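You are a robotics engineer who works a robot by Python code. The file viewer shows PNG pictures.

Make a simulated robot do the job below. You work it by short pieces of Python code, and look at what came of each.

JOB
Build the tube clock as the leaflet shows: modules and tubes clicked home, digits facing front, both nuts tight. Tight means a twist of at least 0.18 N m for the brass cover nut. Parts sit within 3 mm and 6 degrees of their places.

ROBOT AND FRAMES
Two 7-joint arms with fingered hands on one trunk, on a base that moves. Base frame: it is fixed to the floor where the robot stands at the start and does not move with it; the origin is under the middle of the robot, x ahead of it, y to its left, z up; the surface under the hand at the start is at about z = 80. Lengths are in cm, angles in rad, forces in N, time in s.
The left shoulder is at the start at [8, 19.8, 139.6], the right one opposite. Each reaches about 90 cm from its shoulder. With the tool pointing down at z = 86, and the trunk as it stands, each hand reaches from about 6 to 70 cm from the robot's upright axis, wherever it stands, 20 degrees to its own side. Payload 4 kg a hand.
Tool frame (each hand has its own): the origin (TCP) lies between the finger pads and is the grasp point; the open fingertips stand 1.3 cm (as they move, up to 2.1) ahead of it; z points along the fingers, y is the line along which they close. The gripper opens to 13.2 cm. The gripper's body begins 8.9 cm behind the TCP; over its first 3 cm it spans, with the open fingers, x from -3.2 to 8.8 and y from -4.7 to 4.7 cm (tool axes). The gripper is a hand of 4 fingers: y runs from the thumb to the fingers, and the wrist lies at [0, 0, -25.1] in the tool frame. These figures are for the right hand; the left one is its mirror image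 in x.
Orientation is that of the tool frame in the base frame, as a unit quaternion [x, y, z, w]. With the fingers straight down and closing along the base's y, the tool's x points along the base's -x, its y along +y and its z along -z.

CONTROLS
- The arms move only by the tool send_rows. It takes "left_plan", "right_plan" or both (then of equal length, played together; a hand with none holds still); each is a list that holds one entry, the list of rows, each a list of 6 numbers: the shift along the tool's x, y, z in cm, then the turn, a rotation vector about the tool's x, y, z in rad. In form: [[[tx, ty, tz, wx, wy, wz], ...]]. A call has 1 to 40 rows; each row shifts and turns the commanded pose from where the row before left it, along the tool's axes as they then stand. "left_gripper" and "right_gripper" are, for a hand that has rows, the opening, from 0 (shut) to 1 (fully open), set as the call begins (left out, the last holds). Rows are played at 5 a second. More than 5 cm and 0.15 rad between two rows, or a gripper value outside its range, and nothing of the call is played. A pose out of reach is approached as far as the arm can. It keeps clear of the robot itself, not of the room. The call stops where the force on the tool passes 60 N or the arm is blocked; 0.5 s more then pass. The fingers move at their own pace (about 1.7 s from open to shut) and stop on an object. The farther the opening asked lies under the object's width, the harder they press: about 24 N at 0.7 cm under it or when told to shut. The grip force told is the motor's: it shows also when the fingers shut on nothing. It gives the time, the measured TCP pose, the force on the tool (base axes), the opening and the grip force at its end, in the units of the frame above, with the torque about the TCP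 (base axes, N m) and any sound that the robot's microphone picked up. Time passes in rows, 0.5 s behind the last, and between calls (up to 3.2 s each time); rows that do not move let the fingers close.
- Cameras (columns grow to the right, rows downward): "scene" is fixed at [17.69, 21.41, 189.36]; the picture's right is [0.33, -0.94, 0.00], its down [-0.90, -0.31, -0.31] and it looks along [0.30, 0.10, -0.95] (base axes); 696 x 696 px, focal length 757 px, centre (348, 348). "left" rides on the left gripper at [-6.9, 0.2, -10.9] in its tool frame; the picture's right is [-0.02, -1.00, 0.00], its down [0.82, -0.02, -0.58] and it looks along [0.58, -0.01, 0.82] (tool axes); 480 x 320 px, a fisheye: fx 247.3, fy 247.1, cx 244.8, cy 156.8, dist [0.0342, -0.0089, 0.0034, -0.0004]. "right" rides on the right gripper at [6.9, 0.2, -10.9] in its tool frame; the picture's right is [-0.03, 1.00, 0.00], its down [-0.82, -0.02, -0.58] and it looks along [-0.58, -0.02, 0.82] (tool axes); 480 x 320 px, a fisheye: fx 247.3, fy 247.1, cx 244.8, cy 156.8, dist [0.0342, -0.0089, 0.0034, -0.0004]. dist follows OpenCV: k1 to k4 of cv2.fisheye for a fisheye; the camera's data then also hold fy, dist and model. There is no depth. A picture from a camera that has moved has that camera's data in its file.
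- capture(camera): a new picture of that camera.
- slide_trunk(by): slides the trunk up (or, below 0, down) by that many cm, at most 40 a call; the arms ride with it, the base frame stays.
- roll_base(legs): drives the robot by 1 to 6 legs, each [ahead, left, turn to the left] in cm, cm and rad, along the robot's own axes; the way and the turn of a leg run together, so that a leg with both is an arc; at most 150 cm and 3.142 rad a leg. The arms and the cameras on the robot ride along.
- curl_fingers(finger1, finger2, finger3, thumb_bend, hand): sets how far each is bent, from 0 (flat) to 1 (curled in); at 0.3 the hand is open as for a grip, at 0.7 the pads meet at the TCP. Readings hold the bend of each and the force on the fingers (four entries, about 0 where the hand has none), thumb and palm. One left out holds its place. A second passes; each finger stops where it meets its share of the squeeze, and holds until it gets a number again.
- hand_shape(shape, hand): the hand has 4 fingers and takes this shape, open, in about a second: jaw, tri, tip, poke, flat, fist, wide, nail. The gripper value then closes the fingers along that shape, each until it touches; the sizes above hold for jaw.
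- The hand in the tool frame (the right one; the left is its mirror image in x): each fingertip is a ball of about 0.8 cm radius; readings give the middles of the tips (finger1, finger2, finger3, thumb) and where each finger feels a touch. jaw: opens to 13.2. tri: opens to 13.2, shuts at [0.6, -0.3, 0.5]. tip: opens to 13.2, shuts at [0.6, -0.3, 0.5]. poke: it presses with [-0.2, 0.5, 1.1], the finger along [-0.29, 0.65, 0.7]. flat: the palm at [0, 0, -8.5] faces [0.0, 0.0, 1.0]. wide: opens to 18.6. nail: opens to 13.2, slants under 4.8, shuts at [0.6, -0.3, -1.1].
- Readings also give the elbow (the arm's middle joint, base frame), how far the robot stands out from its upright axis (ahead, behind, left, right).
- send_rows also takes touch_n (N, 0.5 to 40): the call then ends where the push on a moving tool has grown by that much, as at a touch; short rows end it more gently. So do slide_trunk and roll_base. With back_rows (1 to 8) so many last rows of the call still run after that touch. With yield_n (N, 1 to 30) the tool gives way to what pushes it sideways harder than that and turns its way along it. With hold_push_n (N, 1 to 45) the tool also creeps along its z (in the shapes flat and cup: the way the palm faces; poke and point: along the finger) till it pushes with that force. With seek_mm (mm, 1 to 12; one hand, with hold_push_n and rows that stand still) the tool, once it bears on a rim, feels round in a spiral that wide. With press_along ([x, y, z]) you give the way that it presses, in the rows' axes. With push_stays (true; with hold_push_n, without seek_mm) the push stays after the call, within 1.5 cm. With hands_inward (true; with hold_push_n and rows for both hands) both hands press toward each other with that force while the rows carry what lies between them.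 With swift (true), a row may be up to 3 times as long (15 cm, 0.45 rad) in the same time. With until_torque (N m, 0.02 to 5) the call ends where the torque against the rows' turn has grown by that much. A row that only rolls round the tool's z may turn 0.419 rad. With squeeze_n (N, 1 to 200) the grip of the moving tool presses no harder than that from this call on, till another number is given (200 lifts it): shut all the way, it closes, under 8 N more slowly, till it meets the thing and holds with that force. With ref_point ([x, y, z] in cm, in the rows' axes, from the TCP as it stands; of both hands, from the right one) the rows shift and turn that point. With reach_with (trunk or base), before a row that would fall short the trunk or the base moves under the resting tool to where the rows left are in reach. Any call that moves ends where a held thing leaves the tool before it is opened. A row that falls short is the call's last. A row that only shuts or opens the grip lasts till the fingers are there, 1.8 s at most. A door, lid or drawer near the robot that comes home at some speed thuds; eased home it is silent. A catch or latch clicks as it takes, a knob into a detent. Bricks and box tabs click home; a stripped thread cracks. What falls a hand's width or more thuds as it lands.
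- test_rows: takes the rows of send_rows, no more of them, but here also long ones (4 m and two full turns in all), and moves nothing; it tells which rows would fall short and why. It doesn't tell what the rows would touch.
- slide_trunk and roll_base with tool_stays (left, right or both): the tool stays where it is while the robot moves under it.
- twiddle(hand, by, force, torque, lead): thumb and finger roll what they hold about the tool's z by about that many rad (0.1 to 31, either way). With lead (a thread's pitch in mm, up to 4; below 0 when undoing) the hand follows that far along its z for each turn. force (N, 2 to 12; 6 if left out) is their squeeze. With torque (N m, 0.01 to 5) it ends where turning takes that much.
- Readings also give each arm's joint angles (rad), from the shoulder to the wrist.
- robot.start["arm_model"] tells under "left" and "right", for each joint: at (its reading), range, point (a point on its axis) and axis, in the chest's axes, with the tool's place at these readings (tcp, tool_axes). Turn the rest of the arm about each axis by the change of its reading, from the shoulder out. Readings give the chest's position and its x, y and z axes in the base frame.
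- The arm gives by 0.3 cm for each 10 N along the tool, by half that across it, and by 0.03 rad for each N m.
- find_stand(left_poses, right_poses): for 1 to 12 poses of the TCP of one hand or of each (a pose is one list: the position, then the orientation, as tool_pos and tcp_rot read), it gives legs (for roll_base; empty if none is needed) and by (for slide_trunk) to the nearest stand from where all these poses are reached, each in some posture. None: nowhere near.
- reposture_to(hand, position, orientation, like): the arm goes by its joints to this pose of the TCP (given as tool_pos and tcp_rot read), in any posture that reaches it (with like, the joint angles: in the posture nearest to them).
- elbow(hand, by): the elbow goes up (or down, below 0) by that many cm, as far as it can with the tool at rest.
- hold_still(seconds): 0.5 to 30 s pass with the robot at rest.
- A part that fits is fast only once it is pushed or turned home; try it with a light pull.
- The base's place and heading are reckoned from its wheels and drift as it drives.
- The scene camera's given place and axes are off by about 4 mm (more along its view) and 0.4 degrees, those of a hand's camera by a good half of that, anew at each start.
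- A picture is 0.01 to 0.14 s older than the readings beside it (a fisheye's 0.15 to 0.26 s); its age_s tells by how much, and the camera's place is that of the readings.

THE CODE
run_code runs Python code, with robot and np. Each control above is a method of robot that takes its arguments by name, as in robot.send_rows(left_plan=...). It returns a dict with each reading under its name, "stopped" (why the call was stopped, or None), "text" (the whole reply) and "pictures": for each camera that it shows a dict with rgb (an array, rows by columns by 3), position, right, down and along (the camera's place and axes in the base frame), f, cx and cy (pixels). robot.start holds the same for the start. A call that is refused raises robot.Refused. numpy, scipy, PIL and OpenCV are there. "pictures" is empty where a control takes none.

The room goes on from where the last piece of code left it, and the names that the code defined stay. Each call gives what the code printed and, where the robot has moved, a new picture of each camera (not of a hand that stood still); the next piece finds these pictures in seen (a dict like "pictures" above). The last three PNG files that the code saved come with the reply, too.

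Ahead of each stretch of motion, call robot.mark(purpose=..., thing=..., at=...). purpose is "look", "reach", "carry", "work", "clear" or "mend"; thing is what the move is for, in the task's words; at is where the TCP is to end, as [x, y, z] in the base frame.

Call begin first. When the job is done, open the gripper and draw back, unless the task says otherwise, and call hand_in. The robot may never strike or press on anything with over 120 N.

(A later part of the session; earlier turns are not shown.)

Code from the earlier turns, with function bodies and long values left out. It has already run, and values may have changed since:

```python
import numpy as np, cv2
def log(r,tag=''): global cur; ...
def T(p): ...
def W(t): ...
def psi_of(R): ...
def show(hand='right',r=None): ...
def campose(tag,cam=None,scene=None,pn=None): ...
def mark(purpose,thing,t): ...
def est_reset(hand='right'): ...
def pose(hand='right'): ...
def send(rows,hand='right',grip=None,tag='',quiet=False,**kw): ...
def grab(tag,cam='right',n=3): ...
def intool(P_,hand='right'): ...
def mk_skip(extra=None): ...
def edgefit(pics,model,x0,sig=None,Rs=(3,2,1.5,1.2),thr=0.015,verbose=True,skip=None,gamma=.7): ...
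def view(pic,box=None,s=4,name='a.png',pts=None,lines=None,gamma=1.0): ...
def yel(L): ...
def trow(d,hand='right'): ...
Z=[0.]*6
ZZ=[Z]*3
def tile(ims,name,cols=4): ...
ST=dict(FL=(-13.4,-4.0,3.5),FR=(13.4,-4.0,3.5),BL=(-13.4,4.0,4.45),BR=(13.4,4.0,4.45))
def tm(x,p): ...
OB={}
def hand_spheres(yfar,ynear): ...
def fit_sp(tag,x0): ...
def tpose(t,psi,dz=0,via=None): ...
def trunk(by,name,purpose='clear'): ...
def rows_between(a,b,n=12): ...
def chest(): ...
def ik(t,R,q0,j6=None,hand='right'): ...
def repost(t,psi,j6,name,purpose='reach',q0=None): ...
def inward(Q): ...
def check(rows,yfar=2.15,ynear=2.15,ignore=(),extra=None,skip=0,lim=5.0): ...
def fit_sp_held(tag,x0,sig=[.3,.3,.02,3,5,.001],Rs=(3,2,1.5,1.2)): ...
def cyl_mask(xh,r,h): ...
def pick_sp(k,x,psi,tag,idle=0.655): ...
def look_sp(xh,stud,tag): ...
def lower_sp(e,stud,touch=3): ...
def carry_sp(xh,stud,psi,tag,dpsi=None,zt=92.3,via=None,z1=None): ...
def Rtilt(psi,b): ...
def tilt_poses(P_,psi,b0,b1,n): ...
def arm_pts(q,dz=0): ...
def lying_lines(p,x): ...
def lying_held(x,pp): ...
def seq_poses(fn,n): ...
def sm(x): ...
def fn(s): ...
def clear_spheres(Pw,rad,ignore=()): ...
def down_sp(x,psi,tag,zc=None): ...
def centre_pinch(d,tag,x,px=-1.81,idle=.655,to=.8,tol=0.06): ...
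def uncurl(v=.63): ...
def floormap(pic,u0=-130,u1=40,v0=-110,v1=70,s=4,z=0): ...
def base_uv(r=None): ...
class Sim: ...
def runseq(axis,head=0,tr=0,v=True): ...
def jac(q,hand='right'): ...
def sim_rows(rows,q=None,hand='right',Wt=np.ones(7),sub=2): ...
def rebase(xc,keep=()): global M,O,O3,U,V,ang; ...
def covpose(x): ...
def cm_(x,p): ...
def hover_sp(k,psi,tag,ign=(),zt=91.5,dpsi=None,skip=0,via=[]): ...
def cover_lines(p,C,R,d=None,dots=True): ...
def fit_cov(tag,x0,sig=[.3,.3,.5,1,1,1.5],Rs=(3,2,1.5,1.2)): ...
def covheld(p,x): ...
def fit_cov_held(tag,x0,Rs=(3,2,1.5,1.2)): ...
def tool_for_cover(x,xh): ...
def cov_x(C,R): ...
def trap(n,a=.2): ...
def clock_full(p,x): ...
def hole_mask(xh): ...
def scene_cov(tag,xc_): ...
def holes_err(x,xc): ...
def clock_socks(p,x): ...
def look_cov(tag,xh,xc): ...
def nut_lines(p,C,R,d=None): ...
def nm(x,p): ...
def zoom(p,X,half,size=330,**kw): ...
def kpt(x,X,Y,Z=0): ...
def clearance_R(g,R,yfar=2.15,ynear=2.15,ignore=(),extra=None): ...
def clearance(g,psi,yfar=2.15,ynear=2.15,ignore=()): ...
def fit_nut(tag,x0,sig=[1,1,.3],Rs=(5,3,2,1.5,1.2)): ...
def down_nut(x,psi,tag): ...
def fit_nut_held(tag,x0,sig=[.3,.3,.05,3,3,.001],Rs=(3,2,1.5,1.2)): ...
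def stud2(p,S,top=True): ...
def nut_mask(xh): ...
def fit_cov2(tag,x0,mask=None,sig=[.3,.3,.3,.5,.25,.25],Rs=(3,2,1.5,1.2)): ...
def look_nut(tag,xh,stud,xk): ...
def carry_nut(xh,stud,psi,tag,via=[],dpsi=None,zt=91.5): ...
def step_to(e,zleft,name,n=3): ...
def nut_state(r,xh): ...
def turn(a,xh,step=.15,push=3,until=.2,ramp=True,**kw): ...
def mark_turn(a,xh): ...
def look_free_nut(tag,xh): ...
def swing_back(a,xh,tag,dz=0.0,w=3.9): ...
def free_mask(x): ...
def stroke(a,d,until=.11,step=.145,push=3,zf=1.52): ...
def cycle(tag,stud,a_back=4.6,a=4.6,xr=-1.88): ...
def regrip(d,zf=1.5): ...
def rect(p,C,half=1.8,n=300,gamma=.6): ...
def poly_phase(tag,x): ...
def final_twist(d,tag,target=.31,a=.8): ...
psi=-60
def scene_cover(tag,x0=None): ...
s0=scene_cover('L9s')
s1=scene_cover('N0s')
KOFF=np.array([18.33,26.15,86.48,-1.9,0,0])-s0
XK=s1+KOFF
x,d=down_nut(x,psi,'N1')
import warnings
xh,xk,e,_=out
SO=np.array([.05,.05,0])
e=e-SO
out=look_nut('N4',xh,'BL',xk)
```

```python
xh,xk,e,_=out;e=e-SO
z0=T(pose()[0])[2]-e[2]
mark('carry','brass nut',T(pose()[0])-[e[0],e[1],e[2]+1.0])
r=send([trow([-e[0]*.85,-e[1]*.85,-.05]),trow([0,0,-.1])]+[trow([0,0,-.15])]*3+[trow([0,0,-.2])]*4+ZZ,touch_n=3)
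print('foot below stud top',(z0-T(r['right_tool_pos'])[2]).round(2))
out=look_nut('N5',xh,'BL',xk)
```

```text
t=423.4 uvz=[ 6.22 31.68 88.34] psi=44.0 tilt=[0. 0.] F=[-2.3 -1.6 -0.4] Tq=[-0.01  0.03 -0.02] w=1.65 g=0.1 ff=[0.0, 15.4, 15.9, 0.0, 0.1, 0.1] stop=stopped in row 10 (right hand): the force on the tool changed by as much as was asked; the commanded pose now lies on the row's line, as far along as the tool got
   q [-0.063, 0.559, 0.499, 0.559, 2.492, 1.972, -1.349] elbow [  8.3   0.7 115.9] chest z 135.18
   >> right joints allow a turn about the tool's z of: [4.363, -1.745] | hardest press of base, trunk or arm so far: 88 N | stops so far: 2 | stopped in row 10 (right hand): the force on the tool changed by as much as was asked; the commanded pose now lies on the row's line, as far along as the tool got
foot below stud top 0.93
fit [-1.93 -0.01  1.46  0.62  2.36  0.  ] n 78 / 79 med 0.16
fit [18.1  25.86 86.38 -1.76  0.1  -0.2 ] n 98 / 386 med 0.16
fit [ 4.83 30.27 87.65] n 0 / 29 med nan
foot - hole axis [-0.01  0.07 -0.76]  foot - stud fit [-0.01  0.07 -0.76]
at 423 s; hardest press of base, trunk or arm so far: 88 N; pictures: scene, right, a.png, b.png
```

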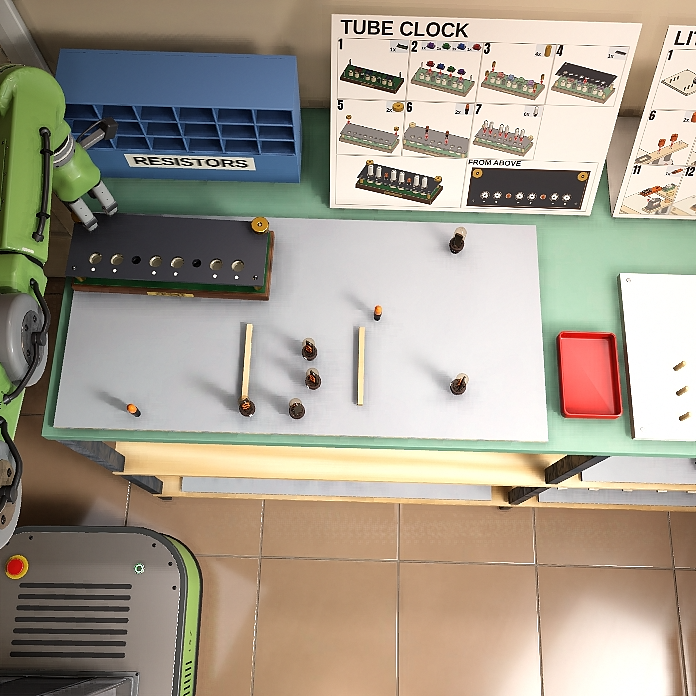

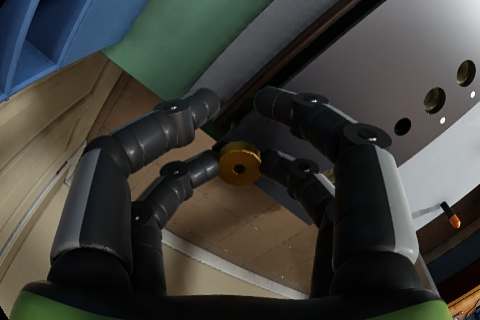

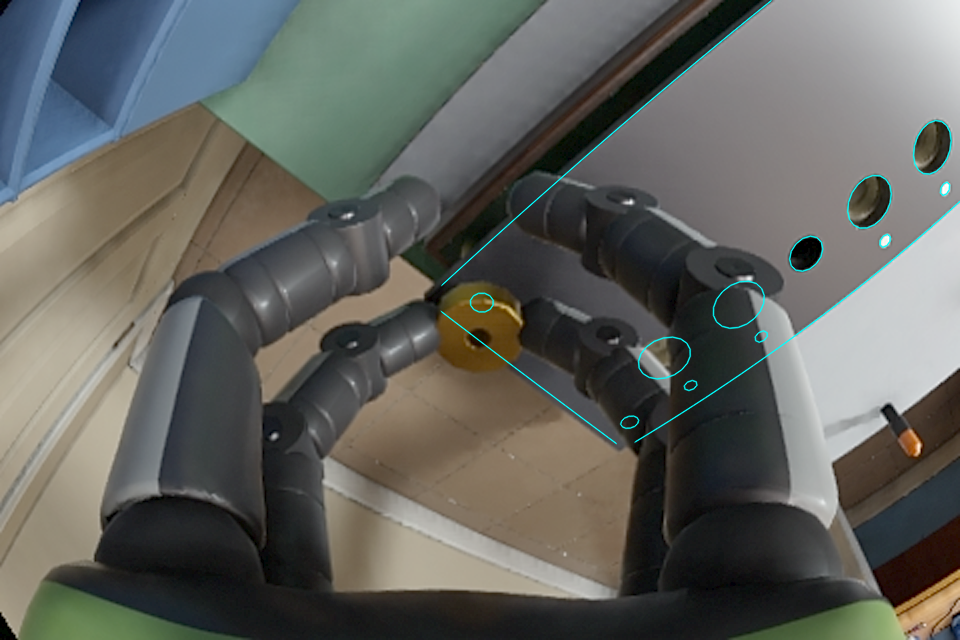

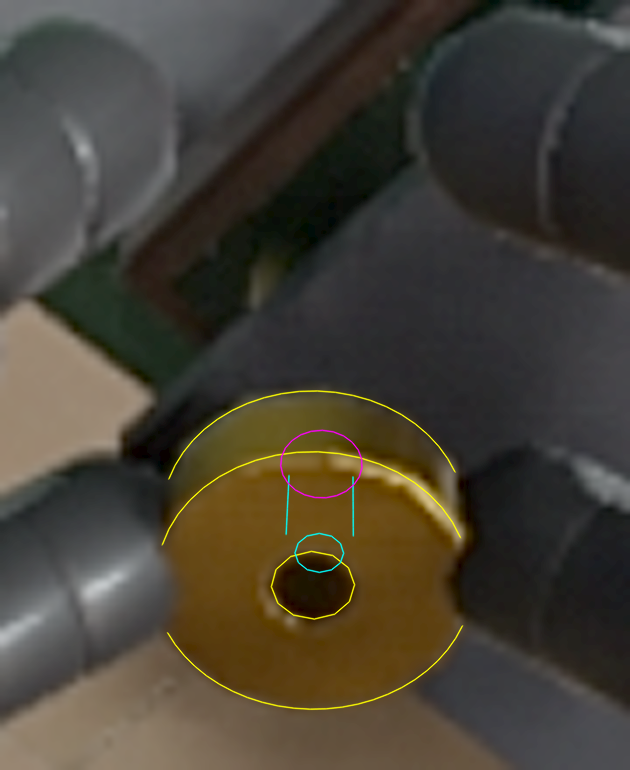

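```python
xh,xk,e,_=out
rows=[[0,0,0,0,0,.14]]*30;print(robot.test_rows(right_plan=[rows],ref_point=[float(xh[0]),float(xh[1]),0.])['text'][:200]) if False else None
mark_turn(4.25,xh)
r=turn(4.25,[xh[0]+.04,xh[1],xh[2]],step=.145,until=.15)
out=look_nut('N6',xh,'BL',xk)
```

```text
t=430.3 uvz=[ 3.14 31.03 88.24] psi=160.1 tilt=[ 0.36 -0.21] F=[1.3 0.3 2.5] Tq=[-0.   -0.04  0.07] w=1.63 g=0.1 ff=[0.0, 20.3, 19.5, 0.0, 0.0, 0.0] stop=None
   q [-0.122, 0.672, 0.12, 0.915, 2.412, 2.114, 2.887] elbow [  6.9   0.7 113. ] chest z 135.15
   >> right joints allow a turn about the tool's z of: [0.0, -6.109] | hardest press of base, trunk or arm so far: 88 N | stops so far: 2
   nut foot [ 4.93 30.37 86.8 ] F [1.3 0.3 2.5] torque about stud 0.056 [[1.79, 1.54, 0.52], [-1.79, 1.77, 0.48], [-1.78, -1.68, 0.53], [1.85, -1.59, 0.52]]
fit [-1.98 -0.02  1.46  0.95  0.4   0.  ] n 79 / 79 med 0.21
fit [18.16 25.91 86.57 -2.33  0.12 -0.12] n 106 / 386 med 0.26
fit [ 4.93 30.45 87.85] n 0 / 29 med nan
foot - hole axis [ 0.08 -0.12 -1.05]  foot - stud fit [ 0.08 -0.12 -1.05]
at 430 s; hardest press of base, trunk or arm so far: 88 N; pictures: scene, right, a.png, b.png
```

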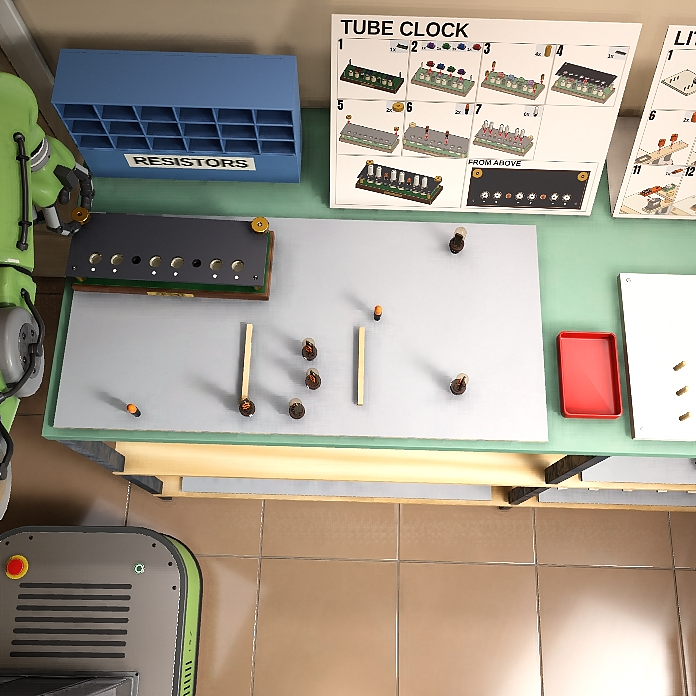

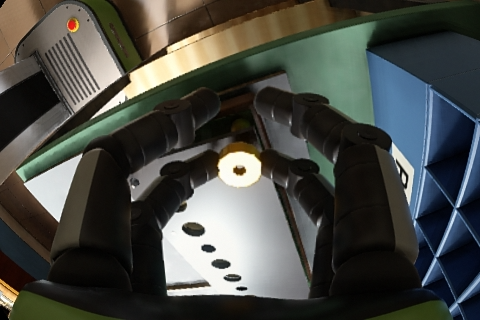

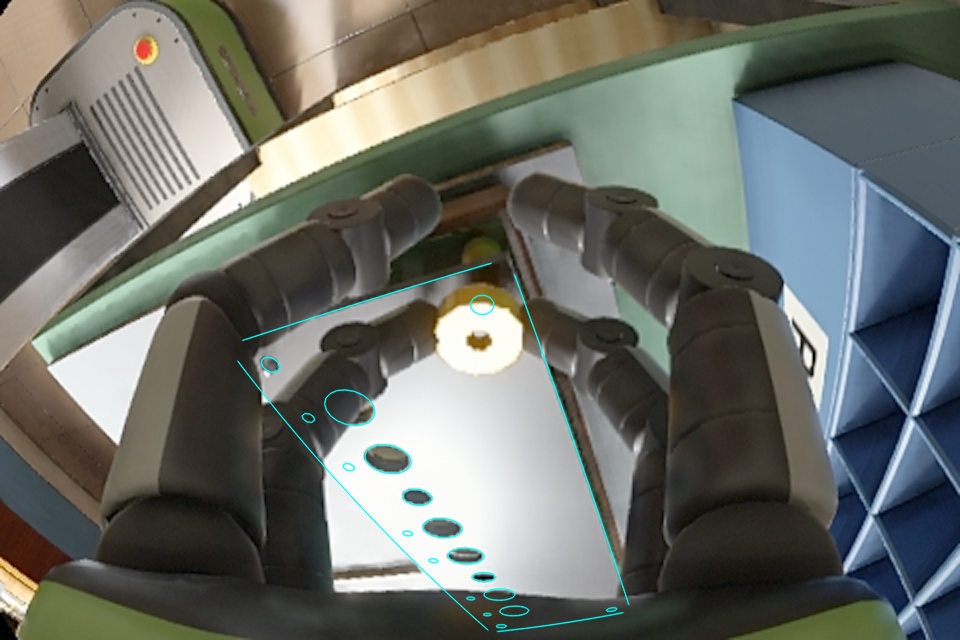

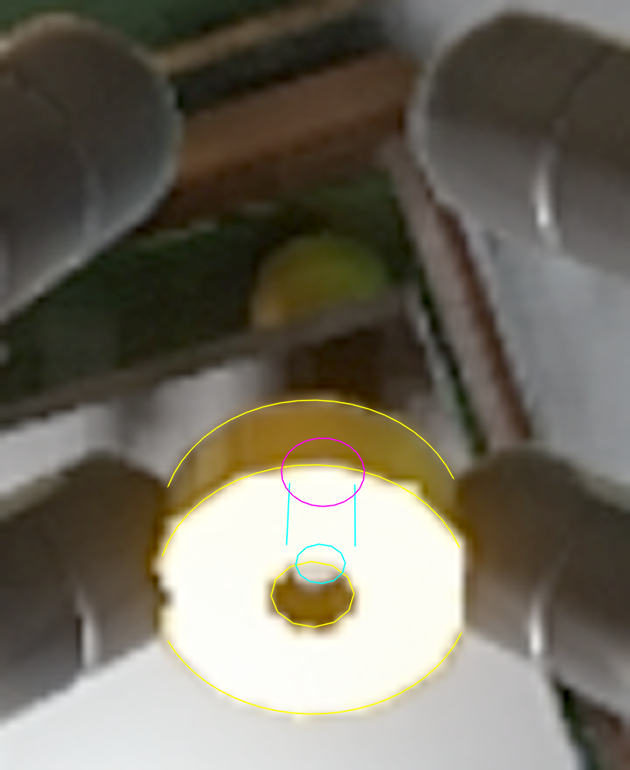

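```python
def cycle2(tag,stud,last,a_back=4.3,a=4.3,until=.12):
    p=campose(last);xx=edgefit([p],lambda x,pp:nut_lines(pp,W(x),np.eye(3)),T(p['tool_pos']+p['tool_R']@[-1.85,0,1.42]),sig=[.5,.5,.05],skip=mk_skip(),Rs=(5,3,2,1.5,1.2),verbose=False)
    d0=intool(xx);print('held at',d0.round(2));xh=np.array([d0[0],d0[1],1.4,0,0,0])
    x,d=swing_back(a_back,xh,tag);X,Y,_=ST[stud]
    if cur['stopped'] or abs(d[0]+1.8)>.5 or abs(d[1])>.5:return None
    xk=fit_cov2(tag,XK,free_mask(x));print('foot above cover',(x-kpt(xk,X,Y)).round(2),'cover in tool',intool(kpt(xk,X,Y)).round(2))
    r,xh=stroke(a,d,until=until,zf=1.45)
    grab(tag+'e');return r,[zoom(campose(tag),W(x+[0,0,1]),2.2,330,gamma=.7),zoom(campose(tag+'e'),W(x+[0,0,1]),2.2,330,gamma=.7)]
last='N6';ims=[]
for i in (7,8):
    o=cycle2(f'N{i}','BL',last)
    if o is None:break
    ims+=o[1];last=f'N{i}e'
    if o[0]['stopped']:break
tile(ims,'b.png',4)
```

```text
held at [-1.93  0.    1.42]
t=435.5 uvz=[ 6.23 31.85 88.01] psi=47.0 tilt=[ 0.18 -0.37] F=[0.1 0.5 0.2] Tq=[ 0.02  0.02 -0.01] w=3.85 g=0.2 ff=[0.0, 0.0, 0.0, 0.0, 0.0, 0.1] stop=None
   q [-0.066, 0.579, 0.457, 0.574, 2.492, 1.969, -1.396] elbow [  8.3   1.1 115.8] chest z 135.23
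   >> right joints allow a turn about the tool's z of: [4.363, -1.745] | hardest press of base, trunk or arm so far: 88 N | stops so far: 2
fit [ 4.96 30.44 86.85] n 76 / 79 med 0.2
nut foot in tool [-1.89  0.02  1.16]
fit [18.13 26.11 86.61 -2.34 -0.1  -0.04] n 106 / 386 med 0.14
foot above cover [ 0.05 -0.22  0.26] cover in tool [-1.77 -0.16  1.42]
closed [0.1, 21.4, 21.3, 0.1, 0.0, 0.1] [-0.2 -0.4 -1. ] [[1.79, 0.54, 0.37], [-1.85, 1.72, 0.47], [-1.84, -1.68, 0.43], [1.89, -0.5, 0.37]]
t=448.1 uvz=[ 3.17 31.   88.08] psi=160.3 tilt=[ 0.1  -0.21] F=[0.8 0.5 2.2] Tq=[-0.02 -0.06  0.03] w=0.52 g=23.9 ff=[0.1, 23.1, 22.1, 0.0, 0.1, 0.0] stop=None
   q [-0.119, 0.679, 0.103, 0.927, 2.416, 2.115, 2.882] elbow [  6.9   0.3 112.8] chest z 135.27
   >> right joints allow a turn about the tool's z of: [0.0, -5.934] | hardest press of base, trunk or arm so far: 88 N | stops so far: 2
   nut foot [ 4.87 30.39 86.64] F [0.8 0.5 2.2] torque about stud 0.017 [[1.79, 0.54, 0.37], [-1.85, 1.72, 0.47], [-1.84, -1.68, 0.43], [1.89, -0.5, 0.37]]
turned 246.7
held at [-1.87  0.    1.42]
t=453.3 uvz=[ 6.06 31.63 88.02] psi=46.8 tilt=[0.37 0.18] F=[ 0.8  0.5 -0.7] Tq=[ 0.01 -0.    0.  ] w=4.07 g=0.0 ff=[0.1, 0.1, 0.0, 0.0, 0.1, 0.0] stop=None
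   q [-0.066, 0.565, 0.452, 0.607, 2.485, 1.981, -1.398] elbow [  8.4   1.  115.5] chest z 135.23
   >> right joints allow a turn about the tool's z of: [4.363, -1.745] | hardest press of base, trunk or arm so far: 88 N | stops so far: 2
fit [ 4.83 30.36 86.74] n 76 / 79 med 0.19
nut foot in tool [-1.78 -0.03  1.27]
fit [18.01 26.03 86.55 -2.25 -0.06 -0.08] n 112 / 386 med 0.15
foot above cover [ 0.05 -0.19  0.21] cover in tool [-1.67 -0.2   1.49]
closed [0.1, 20.3, 20.0, 0.0, 0.0, 0.0] [-1.5 -1.7 -2.2] [[1.86, 0.51, 0.51], [-1.77, 1.9, 0.36], [-1.86, -1.67, 0.35], [1.93, -0.53, 0.38]]
t=465.9 uvz=[ 3.17 31.09 87.83] psi=160.3 tilt=[ 0.26 -0.  ] F=[-0.  -2.7  2.8] Tq=[-0.06 -0.05 -0.03] w=0.64 g=24.1 ff=[0.0, 20.7, 22.9, 0.0, 0.0, 0.0] stop=None
   q [-0.12, 0.681, 0.093, 0.929, 2.421, 2.101, 2.892] elbow [  6.8   0.5 112.7] chest z 135.23
   >> right joints allow a turn about the tool's z of: [0.0, -5.934] | hardest press of base, trunk or arm so far: 88 N | stops so far: 2
   nut foot [ 4.87 30.49 86.39] F [-0.  -2.7  2.8] torque about stud 0.016 [[1.86, 0.51, 0.51], [-1.8, 1.71, 0.24], [-1.75, -1.52, 0.36], [1.93, -0.53, 0.38]]
turned 246.5
at 466 s; hardest press of base, trunk or arm so far: 88 N; pictures: scene, right, b.png
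```

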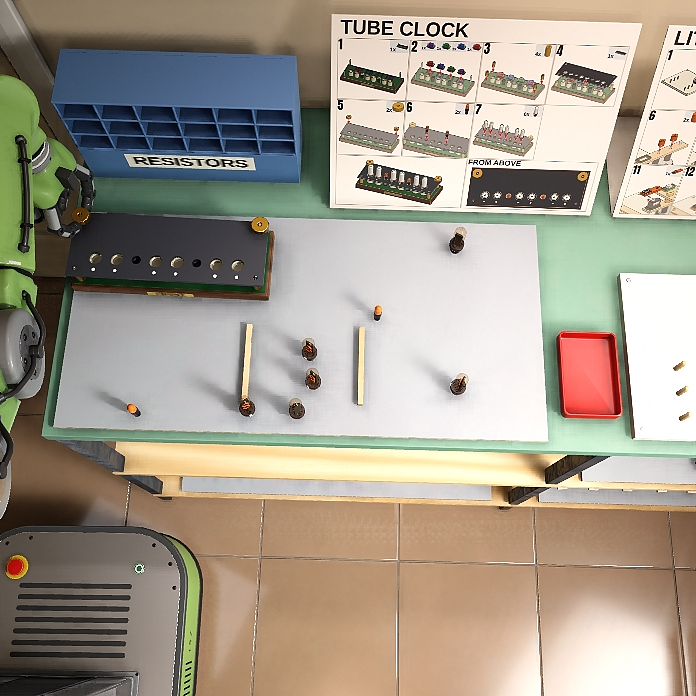

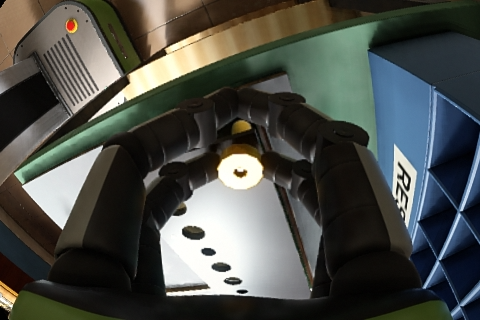

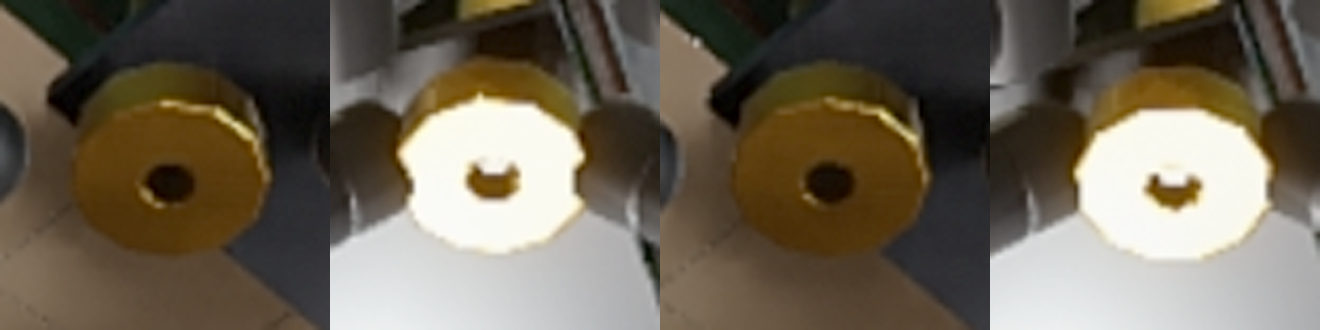

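```python
ims=[]
for i in (9,10,11):
    o=cycle2(f'N{i}','BL',last)
    if o is None:break
    ims+=o[1];last=f'N{i}e'
    if o[0]['stopped']:break
tile(ims,'b.png',4)
```

```text
held at [-2.07  0.05  1.4 ]
t=472.2 uvz=[ 6.65 31.93 87.9 ] psi=47.1 tilt=[ 0.18 -0.37] F=[ 1.1 -1.4  4.4] Tq=[-0.14 -0.04  0.03] w=3.94 g=0.1 ff=[0.0, 4.2, 0.0, 0.0, 0.0, 0.0] stop=None
   q [-0.056, 0.604, 0.414, 0.588, 2.492, 1.97, -1.407] elbow [  8.5   1.  115.5] chest z 135.23
   >> right joints allow a turn about the tool's z of: [4.363, -1.745] | hardest press of base, trunk or arm so far: 88 N | stops so far: 2
fit [ 5.22 30.06 86.72] n 74 / 79 med 0.2
nut foot in tool [-2.35  0.22  1.19]
Traceback (most recent call last):
  File "code169", line 7, in <module>
    tile(ims,'b.png',4)
    ~~~~^^^^^^^^^^^^^^^
  File "code59", line 11, in tile
    h=max(i.shape[0] for i in ims);w=max(i.shape[1] for i in ims);rows=-(-len(ims)//cols);o=np.zeros((rows*h,cols*w,3),np.uint8)
ValueError: max() iterable argument is empty
at 472 s; hardest press of base, trunk or arm so far: 88 N; pictures: scene, right, b.png
```

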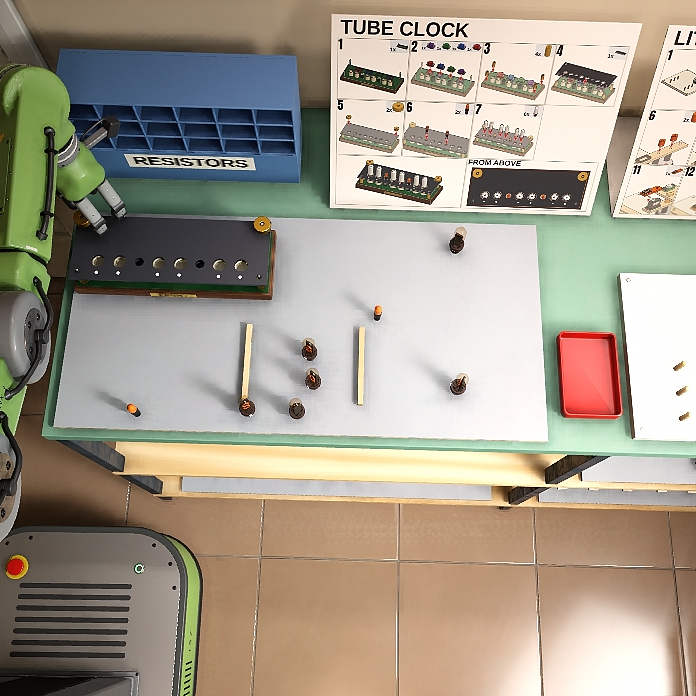

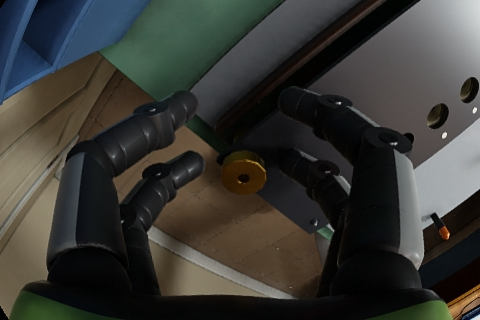

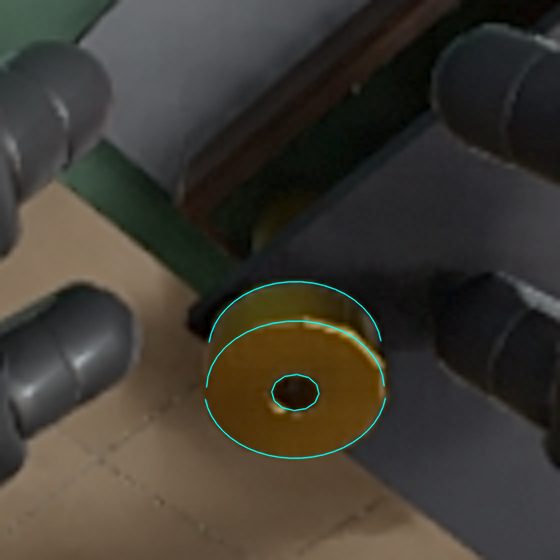

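```python
mark('mend','brass nut',T(pose()[0])+[0,0,.3])
send([[0,0,-.3,0,0,0],[-.45,.18,0,0,0,0]]+ZZ)
grab('N9s','scene',n=6)
s1=edgefit([campose('N9s')],lambda x,pp:cover_lines(pp,*covpose(x)),np.r_[18.25,25.9,86.42,-1.3,0,0],sig=[.5,.5,.001,1,.001,.001],Rs=(4,3,2,1.5,1.2),skip=lambda p,Q:(Q[:,0]<130)&(Q[:,1]<240));XK=s1+KOFF;print(XK.round(2))
def swing_back(a,xh,tag,dz=0.25,w=3.9):
    n=int(np.ceil(abs(a)/.28));wt=np.ones(n+2);wt[0]=wt[-1]=.3;wt[1]=wt[-2]=.7;wt=wt/wt.sum()*a
    rows=[Z]+[[0,0,0,0,0,-float(t)] for t in wt]+ZZ;rows[1][2]=-dz
    mark_turn(-a,xh)
    r=log(robot.send_rows(right_plan=[rows],right_gripper=w/13.2,ref_point=[float(xh[0]),float(xh[1]),0.0],swift=True));show();est_reset('right')
    return look_free_nut(tag,xh)
x,d=look_free_nut('N9b',np.array([-1.9,0,1.45,0,0,0]));xk=fit_cov2('N9b',XK,free_mask(x));print('foot above cover',(x-kpt(xk,-13.4,4)).round(2),'cover in tool',intool(kpt(xk,-13.4,4)).round(2))
if abs(d[0]+1.8)<.4 and abs(d[1])<.4:
    r,xh=stroke(4.3,d,until=.12,zf=1.45,push=2);grab('N9e');last='N9e';view(campose('N9e'),(195,85,285,195),7,'b.png',gamma=.6)
```

```text
t=473.3 uvz=[ 6.33 31.76 88.06] psi=46.8 tilt=[ 0.2  -0.12] F=[0.3 0.  0.1] Tq=[-0.    0.02  0.  ] w=3.87 g=0.1 ff=[0.0, 0.1, 0.0, 0.0, 0.0, 0.0] stop=None
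   q [-0.063, 0.572, 0.44, 0.613, 2.484, 1.988, -1.405] elbow [  8.3   0.9 115.2] chest z 135.22
   >> right joints allow a turn about the tool's z of: [4.363, -1.745] | hardest press of base, trunk or arm so far: 88 N | stops so far: 2
   meas-cmd [-0.15  0.28 -0.14] [ 0.26 -0.02 -0.25]
fit [18.29 25.76 86.42 -0.8   0.    0.  ] n 336 / 386 med 0.25
[18.54 25.86 86.48 -0.91 -0.    0.  ]
fit [ 5.34 30.05 86.86] n 77 / 79 med 0.2
nut foot in tool [-1.87  0.27  1.28]
fit [18.63 25.94 86.74 -0.77 -0.04 -0.  ] n 94 / 386 med 0.15
foot above cover [ 0.05 -0.07  0.12] cover in tool [-1.85  0.18  1.4 ]
closed [0.0, 20.6, 19.9, 0.0, 0.0, 0.1] [-0.4 -0.7 -2.3] [[1.75, 0.67, 0.35], [-1.8, 1.56, 0.42], [-1.79, -1.82, 0.47], [1.73, -0.29, 0.3]]
t=485.9 uvz=[ 3.56 30.65 87.91] psi=160.5 tilt=[ 0.31 -0.1 ] F=[-0.6  0.1  2.7] Tq=[-0.02 -0.06  0.06] w=0.67 g=23.8 ff=[0.1, 22.1, 21.4, 0.0, 0.0, 0.0] stop=None
   q [-0.115, 0.661, 0.099, 0.956, 2.402, 2.129, 2.864] elbow [  7.1   0.1 112.4] chest z 135.22
   >> right joints allow a turn about the tool's z of: [0.0, -5.934] | hardest press of base, trunk or arm so far: 88 N | stops so far: 2
   nut foot [ 5.26 30.05 86.47] F [-0.6  0.1  2.7] torque about stud 0.062 [[1.75, 0.67, 0.35], [-1.85, 1.67, 0.41], [-1.78, -1.69, 0.37], [1.73, -0.29, 0.3]]
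turned 246.4
at 487 s; hardest press of base, trunk or arm so far: 88 N; pictures: scene, right, b.png
```

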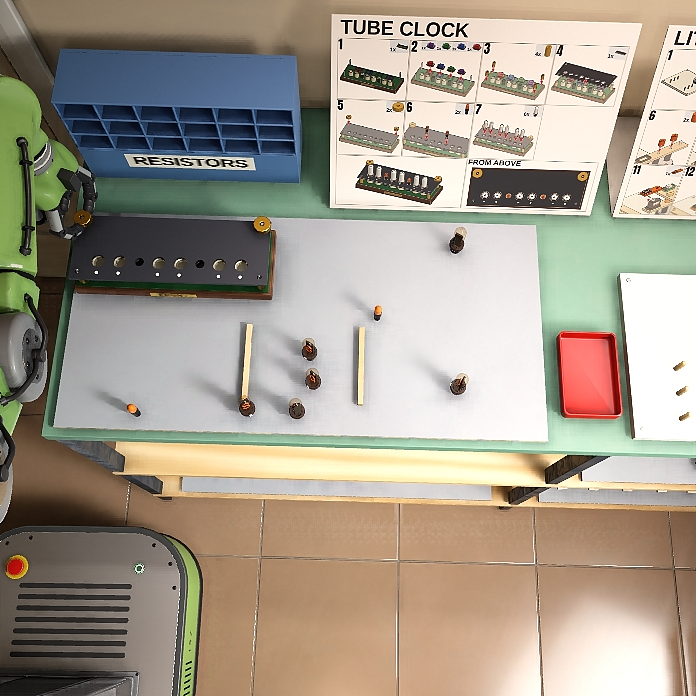

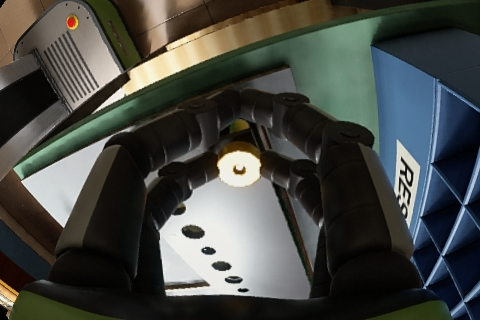

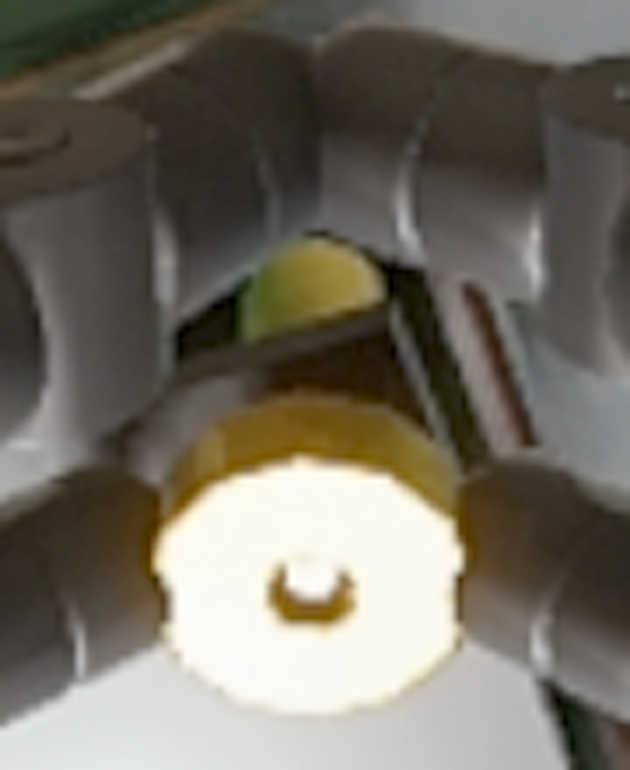

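```python
def cycle2(tag,stud,last,a_back=4.3,a=4.3,until=.12,do=True):
    p=campose(last);xx=edgefit([p],lambda x,pp:nut_lines(pp,W(x),np.eye(3)),T(p['tool_pos']+p['tool_R']@[-1.85,0,1.36]),sig=[.5,.5,.05],skip=mk_skip(),Rs=(5,3,2,1.5,1.2),verbose=False)
    d0=intool(xx);print('held at',d0.round(2));xh=np.array([.5*(d0[0]-1.8),d0[1],1.4,0,0,0])
    x,d=swing_back(a_back,xh,tag,dz=.3);X,Y,_=ST[stud]
    if cur['stopped'] or abs(d[0]+1.8)>.5 or abs(d[1])>.5 or max(cur['right_finger forces'])>1:return None
    xk=fit_cov2(tag,XK,free_mask(x));print('foot above cover',(x-kpt(xk,X,Y)).round(2),'cover in tool',intool(kpt(xk,X,Y)).round(2))
    if not do:return x,d
    r,xh=stroke(a,d,until=until,zf=1.42,push=2)
    grab(tag+'e');return r,[zoom(campose(tag),W(x+[0,0,1]),2.2,330,gamma=.7),zoom(campose(tag+'e'),W(x+[0,0,1]),2.2,330,gamma=.7)]
ims=[]
for i in (10,11):
    o=cycle2(f'N{i}','BL',last)
    if o is None:break
    ims+=o[1];last=f'N{i}e'
    if o[0]['stopped']:break
if ims:tile(ims,'b.png',4)
```

```text
held at [-1.86 -0.    1.36]
t=491.9 uvz=[ 6.51 31.36 88.22] psi=47.0 tilt=[ 0.14 -0.21] F=[-0.4  0.8  0.5] Tq=[-0.   -0.01  0.02] w=3.92 g=0.0 ff=[0.0, 0.0, 0.1, 0.0, 0.1, 0.0] stop=None
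   q [-0.059, 0.555, 0.459, 0.625, 2.471, 2.009, -1.426] elbow [  8.6   0.5 115.2] chest z 135.22
   >> right joints allow a turn about the tool's z of: [4.363, -1.571] | hardest press of base, trunk or arm so far: 88 N | stops so far: 2
fit [ 5.24 30.07 86.77] n 79 / 79 med 0.19
nut foot in tool [-1.81 -0.06  1.45]
fit [18.41 25.79 86.53 -1.05 -0.05 -0.  ] n 109 / 386 med 0.14
foot above cover [0.15 0.04 0.24] cover in tool [-1.93 -0.15  1.69]
closed [0.0, 20.1, 19.7, 0.0, 0.0, 0.0] [ 0.4 -1.  -2.7] [[1.83, 0.66, 0.37], [-1.85, 1.74, 0.33], [-1.79, -1.65, 0.41], [1.85, -0.25, 0.4]]
t=501.9 uvz=[ 3.46 30.78 87.98] psi=160.5 tilt=[ 0.2  -0.41] F=[ 0.6 -3.1  2.6] Tq=[-0.01 -0.09 -0.06] w=0.48 g=23.9 ff=[0.0, 20.6, 23.7, 0.0, 0.1, 0.0] stop=None
   q [-0.113, 0.672, 0.094, 0.946, 2.409, 2.126, 2.868] elbow [  7.2   0.1 112.6] chest z 135.17
   >> right joints allow a turn about the tool's z of: [0.0, -5.934] | hardest press of base, trunk or arm so far: 88 N | stops so far: 2
   nut foot [ 5.16 30.17 86.57] F [ 0.6 -3.1  2.6] torque about stud -0.01 [[1.83, 0.66, 0.37], [-1.85, 1.74, 0.33], [-1.79, -1.65, 0.41], [1.85, -0.25, 0.4]]
turned 246.5
held at [-1.86  0.    1.36]
t=507.1 uvz=[ 6.57 31.53 88.14] psi=47.0 tilt=[ 0.14 -0.21] F=[-0.2 -0.4  0.4] Tq=[0.02 0.   0.  ] w=4.02 g=0.0 ff=[0.0, 0.0, 0.0, 0.0, 0.0, 0.0] stop=None
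   q [-0.059, 0.564, 0.447, 0.623, 2.475, 2.004, -1.421] elbow [  8.2   0.8 115.2] chest z 135.22
   >> right joints allow a turn about the tool's z of: [4.363, -1.571] | hardest press of base, trunk or arm so far: 88 N | stops so far: 2
fit [ 5.28 30.15 86.67] n 79 / 79 med 0.2
nut foot in tool [-1.89 -0.01  1.47]
fit [18.48 25.9  86.52 -0.93 -0.09 -0.  ] n 108 / 386 med 0.15
foot above cover [0.13 0.03 0.16] cover in tool [-2.   -0.08  1.63]
closed [0.1, 19.6, 19.5, 0.0, 0.0, 0.0] [-0.4 -1.  -2.2] [[1.85, 0.48, 0.56], [-1.76, 1.66, 0.38], [-1.87, -1.67, 0.34], [1.83, -0.36, 0.47]]
t=519.8 uvz=[ 3.38 30.68 87.76] psi=160.6 tilt=[ 0.26 -0.26] F=[-0.8 -0.9  2.2] Tq=[ 0.01 -0.03  0.03] w=0.63 g=24.0 ff=[0.0, 20.6, 21.9, 0.1, 0.0, 0.1] stop=None
   q [-0.113, 0.668, 0.093, 0.951, 2.409, 2.126, 2.866] elbow [  6.9   0.2 112.6] chest z 135.22
   >> right joints allow a turn about the tool's z of: [0.0, -5.934] | hardest press of base, trunk or arm so far: 88 N | stops so far: 2
   nut foot [ 5.08 30.08 86.35] F [-0.8 -0.9  2.2] torque about stud 0.05 [[1.85, 0.48, 0.56], [-1.76, 1.66, 0.38], [-1.87, -1.67, 0.34], [1.83, -0.36, 0.47]]
turned 246.3
at 520 s; hardest press of base, trunk or arm so far: 88 N; pictures: scene, b.png
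```

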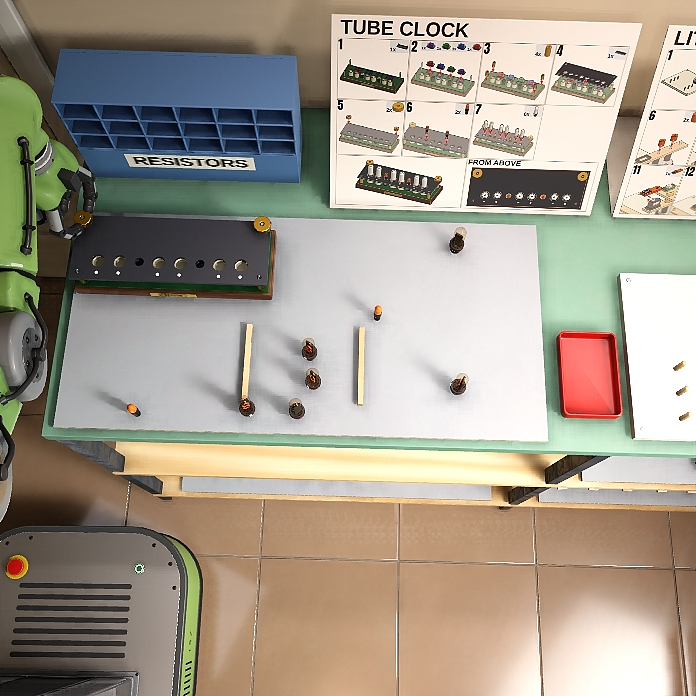

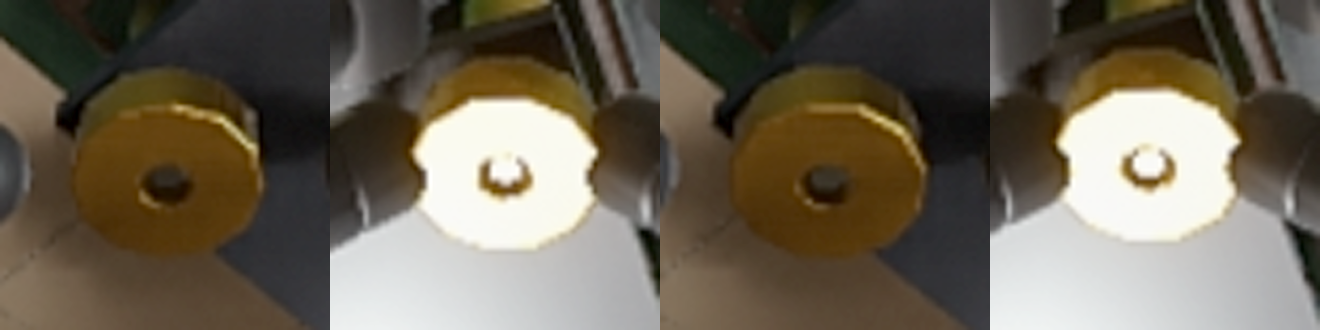

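```python
o=cycle2('N12','BL',last,a_back=3.9,do=False)
if o is not None:
    x,d=o;print('phase',poly_phase('N12',x))
    mark('work','brass nut',T(pose()[0]));sh=[float(d[0]+1.85),float(d[1]),float(np.clip(d[2]-1.45,-.2,.15))]
    if max(map(abs,sh))>.06:send([sh+[0,0,0]],quiet=True)
    r=send([Z],grip=0,quiet=True);t0=nut_state(r,[-1.85,0,1.4]);xh=np.array([-1.85,0,1.4,0,0,0]);mark_turn(2.8,xh);p0=psi_of(pose()[1])
    r=turn(3.85,xh,step=.11,until=.29,push=2.5);print('turned',((p0-psi_of(pose()[1]))%360).round(1),r['right_touch'])
    grab('N13');p=campose('N13');xx=fit_nut('N13',T(p['tool_pos']+p['tool_R']@[-1.85,0,1.4]),sig=[.5,.5,.1],Rs=(4,3,2,1.5,1.2));print('phase',poly_phase('N13',xx),intool(xx).round(2))
    tile([rect(p,xx+[0,0,1.33],n=450),zoom(p,W(xx+[0,0,1]),2.5,450,gamma=.6)],'b.png',2)
```

```text
held at [-1.86  0.01  1.36]
t=525.4 uvz=[ 7.12 30.95 88.26] psi=24.1 tilt=[ 0.25 -0.07] F=[-0.9  0.4 -1. ] Tq=[0.03 0.01 0.  ] w=3.94 g=0.1 ff=[0.0, 0.0, 0.0, 0.0, 0.0, 0.0] stop=None
   q [-0.051, 0.534, 0.438, 0.691, 2.456, 2.042, -1.049] elbow [  8.9   0.3 114.2] chest z 135.22
   >> right joints allow a turn about the tool's z of: [4.014, -2.094] | hardest press of base, trunk or arm so far: 88 N | stops so far: 2
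fit [ 5.48 30.14 86.82] n 71 / 79 med 0.19
nut foot in tool [-1.83  0.07  1.44]
fit [18.65 25.84 86.64 -0.95  0.04  0.06] n 107 / 386 med 0.14
foot above cover [0.17 0.08 0.16] cover in tool [-2.02  0.07  1.59]
phase (np.float64(24.593409137244887), np.float64(0.020188323639973874))
   nut foot [ 5.21 30.1  86.8 ] F [ 0.5 -0.9 -1.8] torque about stud -0.028 [[1.85, 0.48, 0.4], [-1.84, 1.61, 0.49], [-1.82, -1.72, 0.46], [1.75, -0.57, 0.42]]
t=537.3 uvz=[ 4.8  28.34 88.  ] psi=-101.0 tilt=[0.03 0.11] F=[-0.5 -0.8  1.3] Tq=[-0.02  0.03  0.2 ] w=0.67 g=23.8 ff=[0.1, 24.1, 23.7, 0.0, 0.1, 0.0] stop=stopped in row 22 (right hand): the torque grew by the amount asked; the commanded pose is now the measured one
   q [-0.094, 0.466, 0.312, 0.991, 2.36, 2.203, 1.08] elbow [  8.   -2.2 110.8] chest z 135.22
   >> right joints allow a turn about the tool's z of: [1.92, -4.189] | hardest press of base, trunk or arm so far: 88 N | stops so far: 2 | stopped in row 22 (right hand): the torque grew by the amount asked; the commanded pose is now the measured one
   nut foot [ 5.16 30.16 86.6 ] F [-0.5 -0.8  1.3] torque about stud 0.194 [[1.85, 0.48, 0.4], [-1.86, 1.79, 0.42], [-1.82, -1.72, 0.46], [1.75, -0.57, 0.42]]
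turned 125.0 [None, [-1.93, 1.2, 0.5], [-1.81, -1.11, 0.5], None]
fit [ 5.16 30.15 86.6 ] n 51 / 79 med 0.2
phase (np.float64(3.2826008022653013), np.float64(0.01775023183876453)) [-1.84 -0.01  1.4 ]
at 538 s; hardest press of base, trunk or arm so far: 88 N; pictures: scene, right, b.png
```

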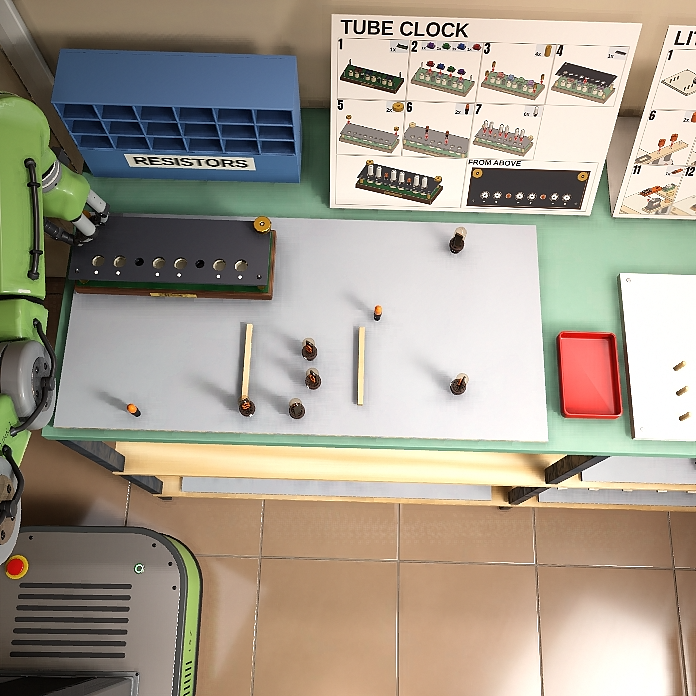

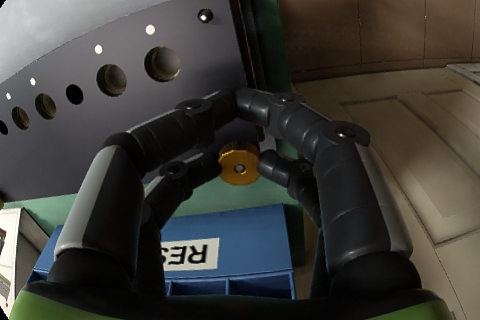

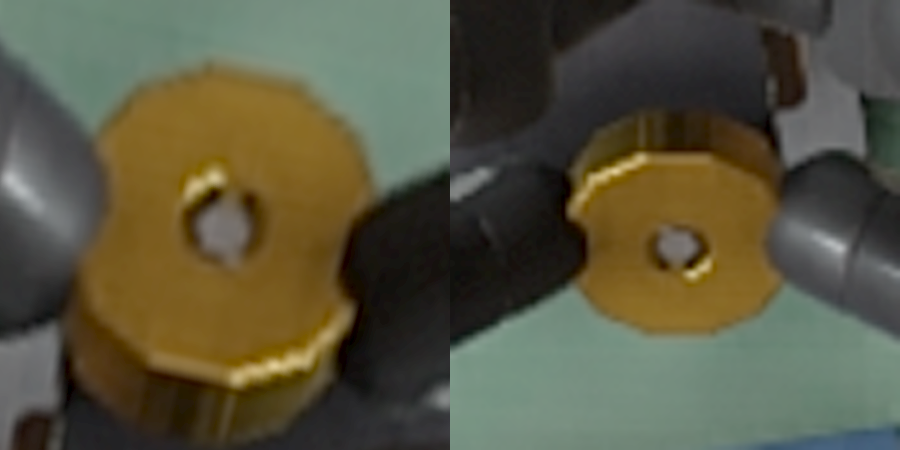

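```python
xh=np.array([-1.84,0,1.4,0,0,0]);mark_turn(.2,xh);p0=psi_of(pose()[1])
r=turn(.42,xh,step=.06,until=.125,push=None,ramp=False);print('turned',((p0-psi_of(pose()[1]))%360).round(1),r['right_touch'])
grab('N14');p=campose('N14');xx=fit_nut('N14',T(p['tool_pos']+p['tool_R']@[-1.85,0,1.4]),sig=[.5,.5,.1],Rs=(4,3,2,1.5,1.2));print('phase',poly_phase('N14',xx),intool(xx).round(2))
tile([rect(p,xx+[0,0,1.33],n=450),zoom(p,W(xx+[0,0,1]),2.5,450,gamma=.6)],'b.png',2)
```

```text
t=539.8 uvz=[ 4.51 28.37 88.02] psi=-113.0 tilt=[0.19 0.17] F=[ 0.8  1.1 -0.3] Tq=[-0.01 -0.03  0.24] w=0.7 g=23.6 ff=[0.0, 24.4, 25.6, 0.1, 0.1, 0.1] stop=stopped in row 5 (right hand): the torque grew by the amount asked; the commanded pose is now the measured one
   q [-0.103, 0.485, 0.286, 0.997, 2.358, 2.204, 1.3] elbow [  7.4  -2.3 110.5] chest z 135.22
   >> right joints allow a turn about the tool's z of: [1.745, -4.363] | hardest press of base, trunk or arm so far: 88 N | stops so far: 2 | stopped in row 5 (right hand): the torque grew by the amount asked; the commanded pose is now the measured one
   nut foot [ 5.23 30.06 86.63] F [ 0.8  1.1 -0.3] torque about stud 0.245 [[1.85, 0.48, 0.4], [-1.79, 1.62, 0.51], [-1.82, -1.72, 0.46], [1.75, -0.57, 0.42]]
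turned 12.0 [None, [-1.95, 1.15, 0.55], [-1.81, -1.34, 0.52], None]
fit [ 5.23 30.02 86.63] n 50 / 79 med 0.2
phase (np.float64(24.65301331375479), np.float64(0.015061360515646507)) [-1.8  -0.02  1.39]
at 540 s; hardest press of base, trunk or arm so far: 88 N; pictures: scene, right, b.png
```

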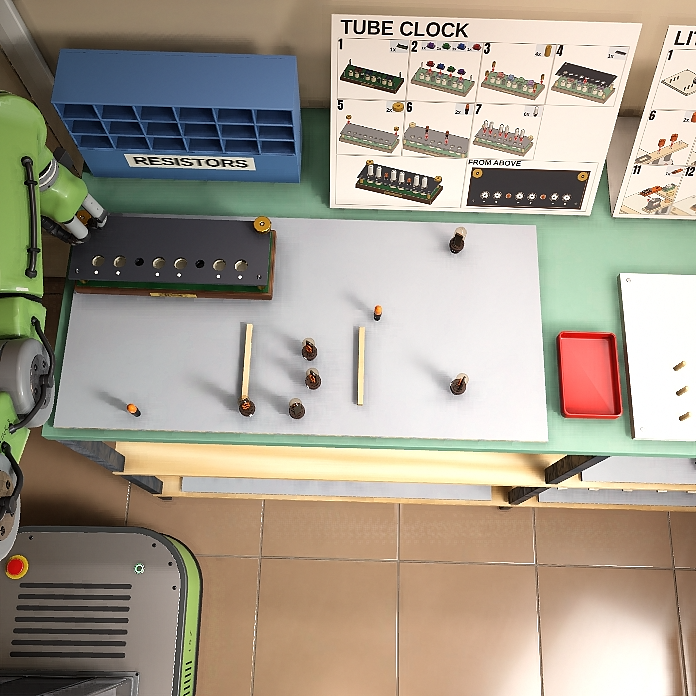

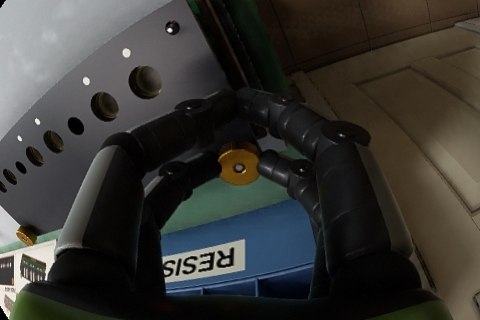

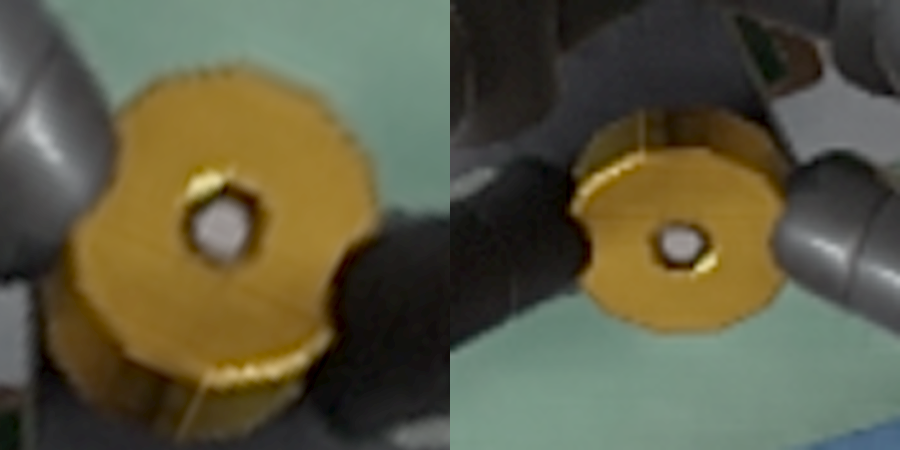

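```python
ims=[]
for t in('K1','K2','M0','M1','M3','G4'):
    ims.append(zoom(campose(t),W([49.34,17.64,83.1]),3.0,440,gamma=.6))
tile(ims,'a.png',3)
```

```text
at 540 s; hardest press of base, trunk or arm so far: 88 N; pictures: a.png
```

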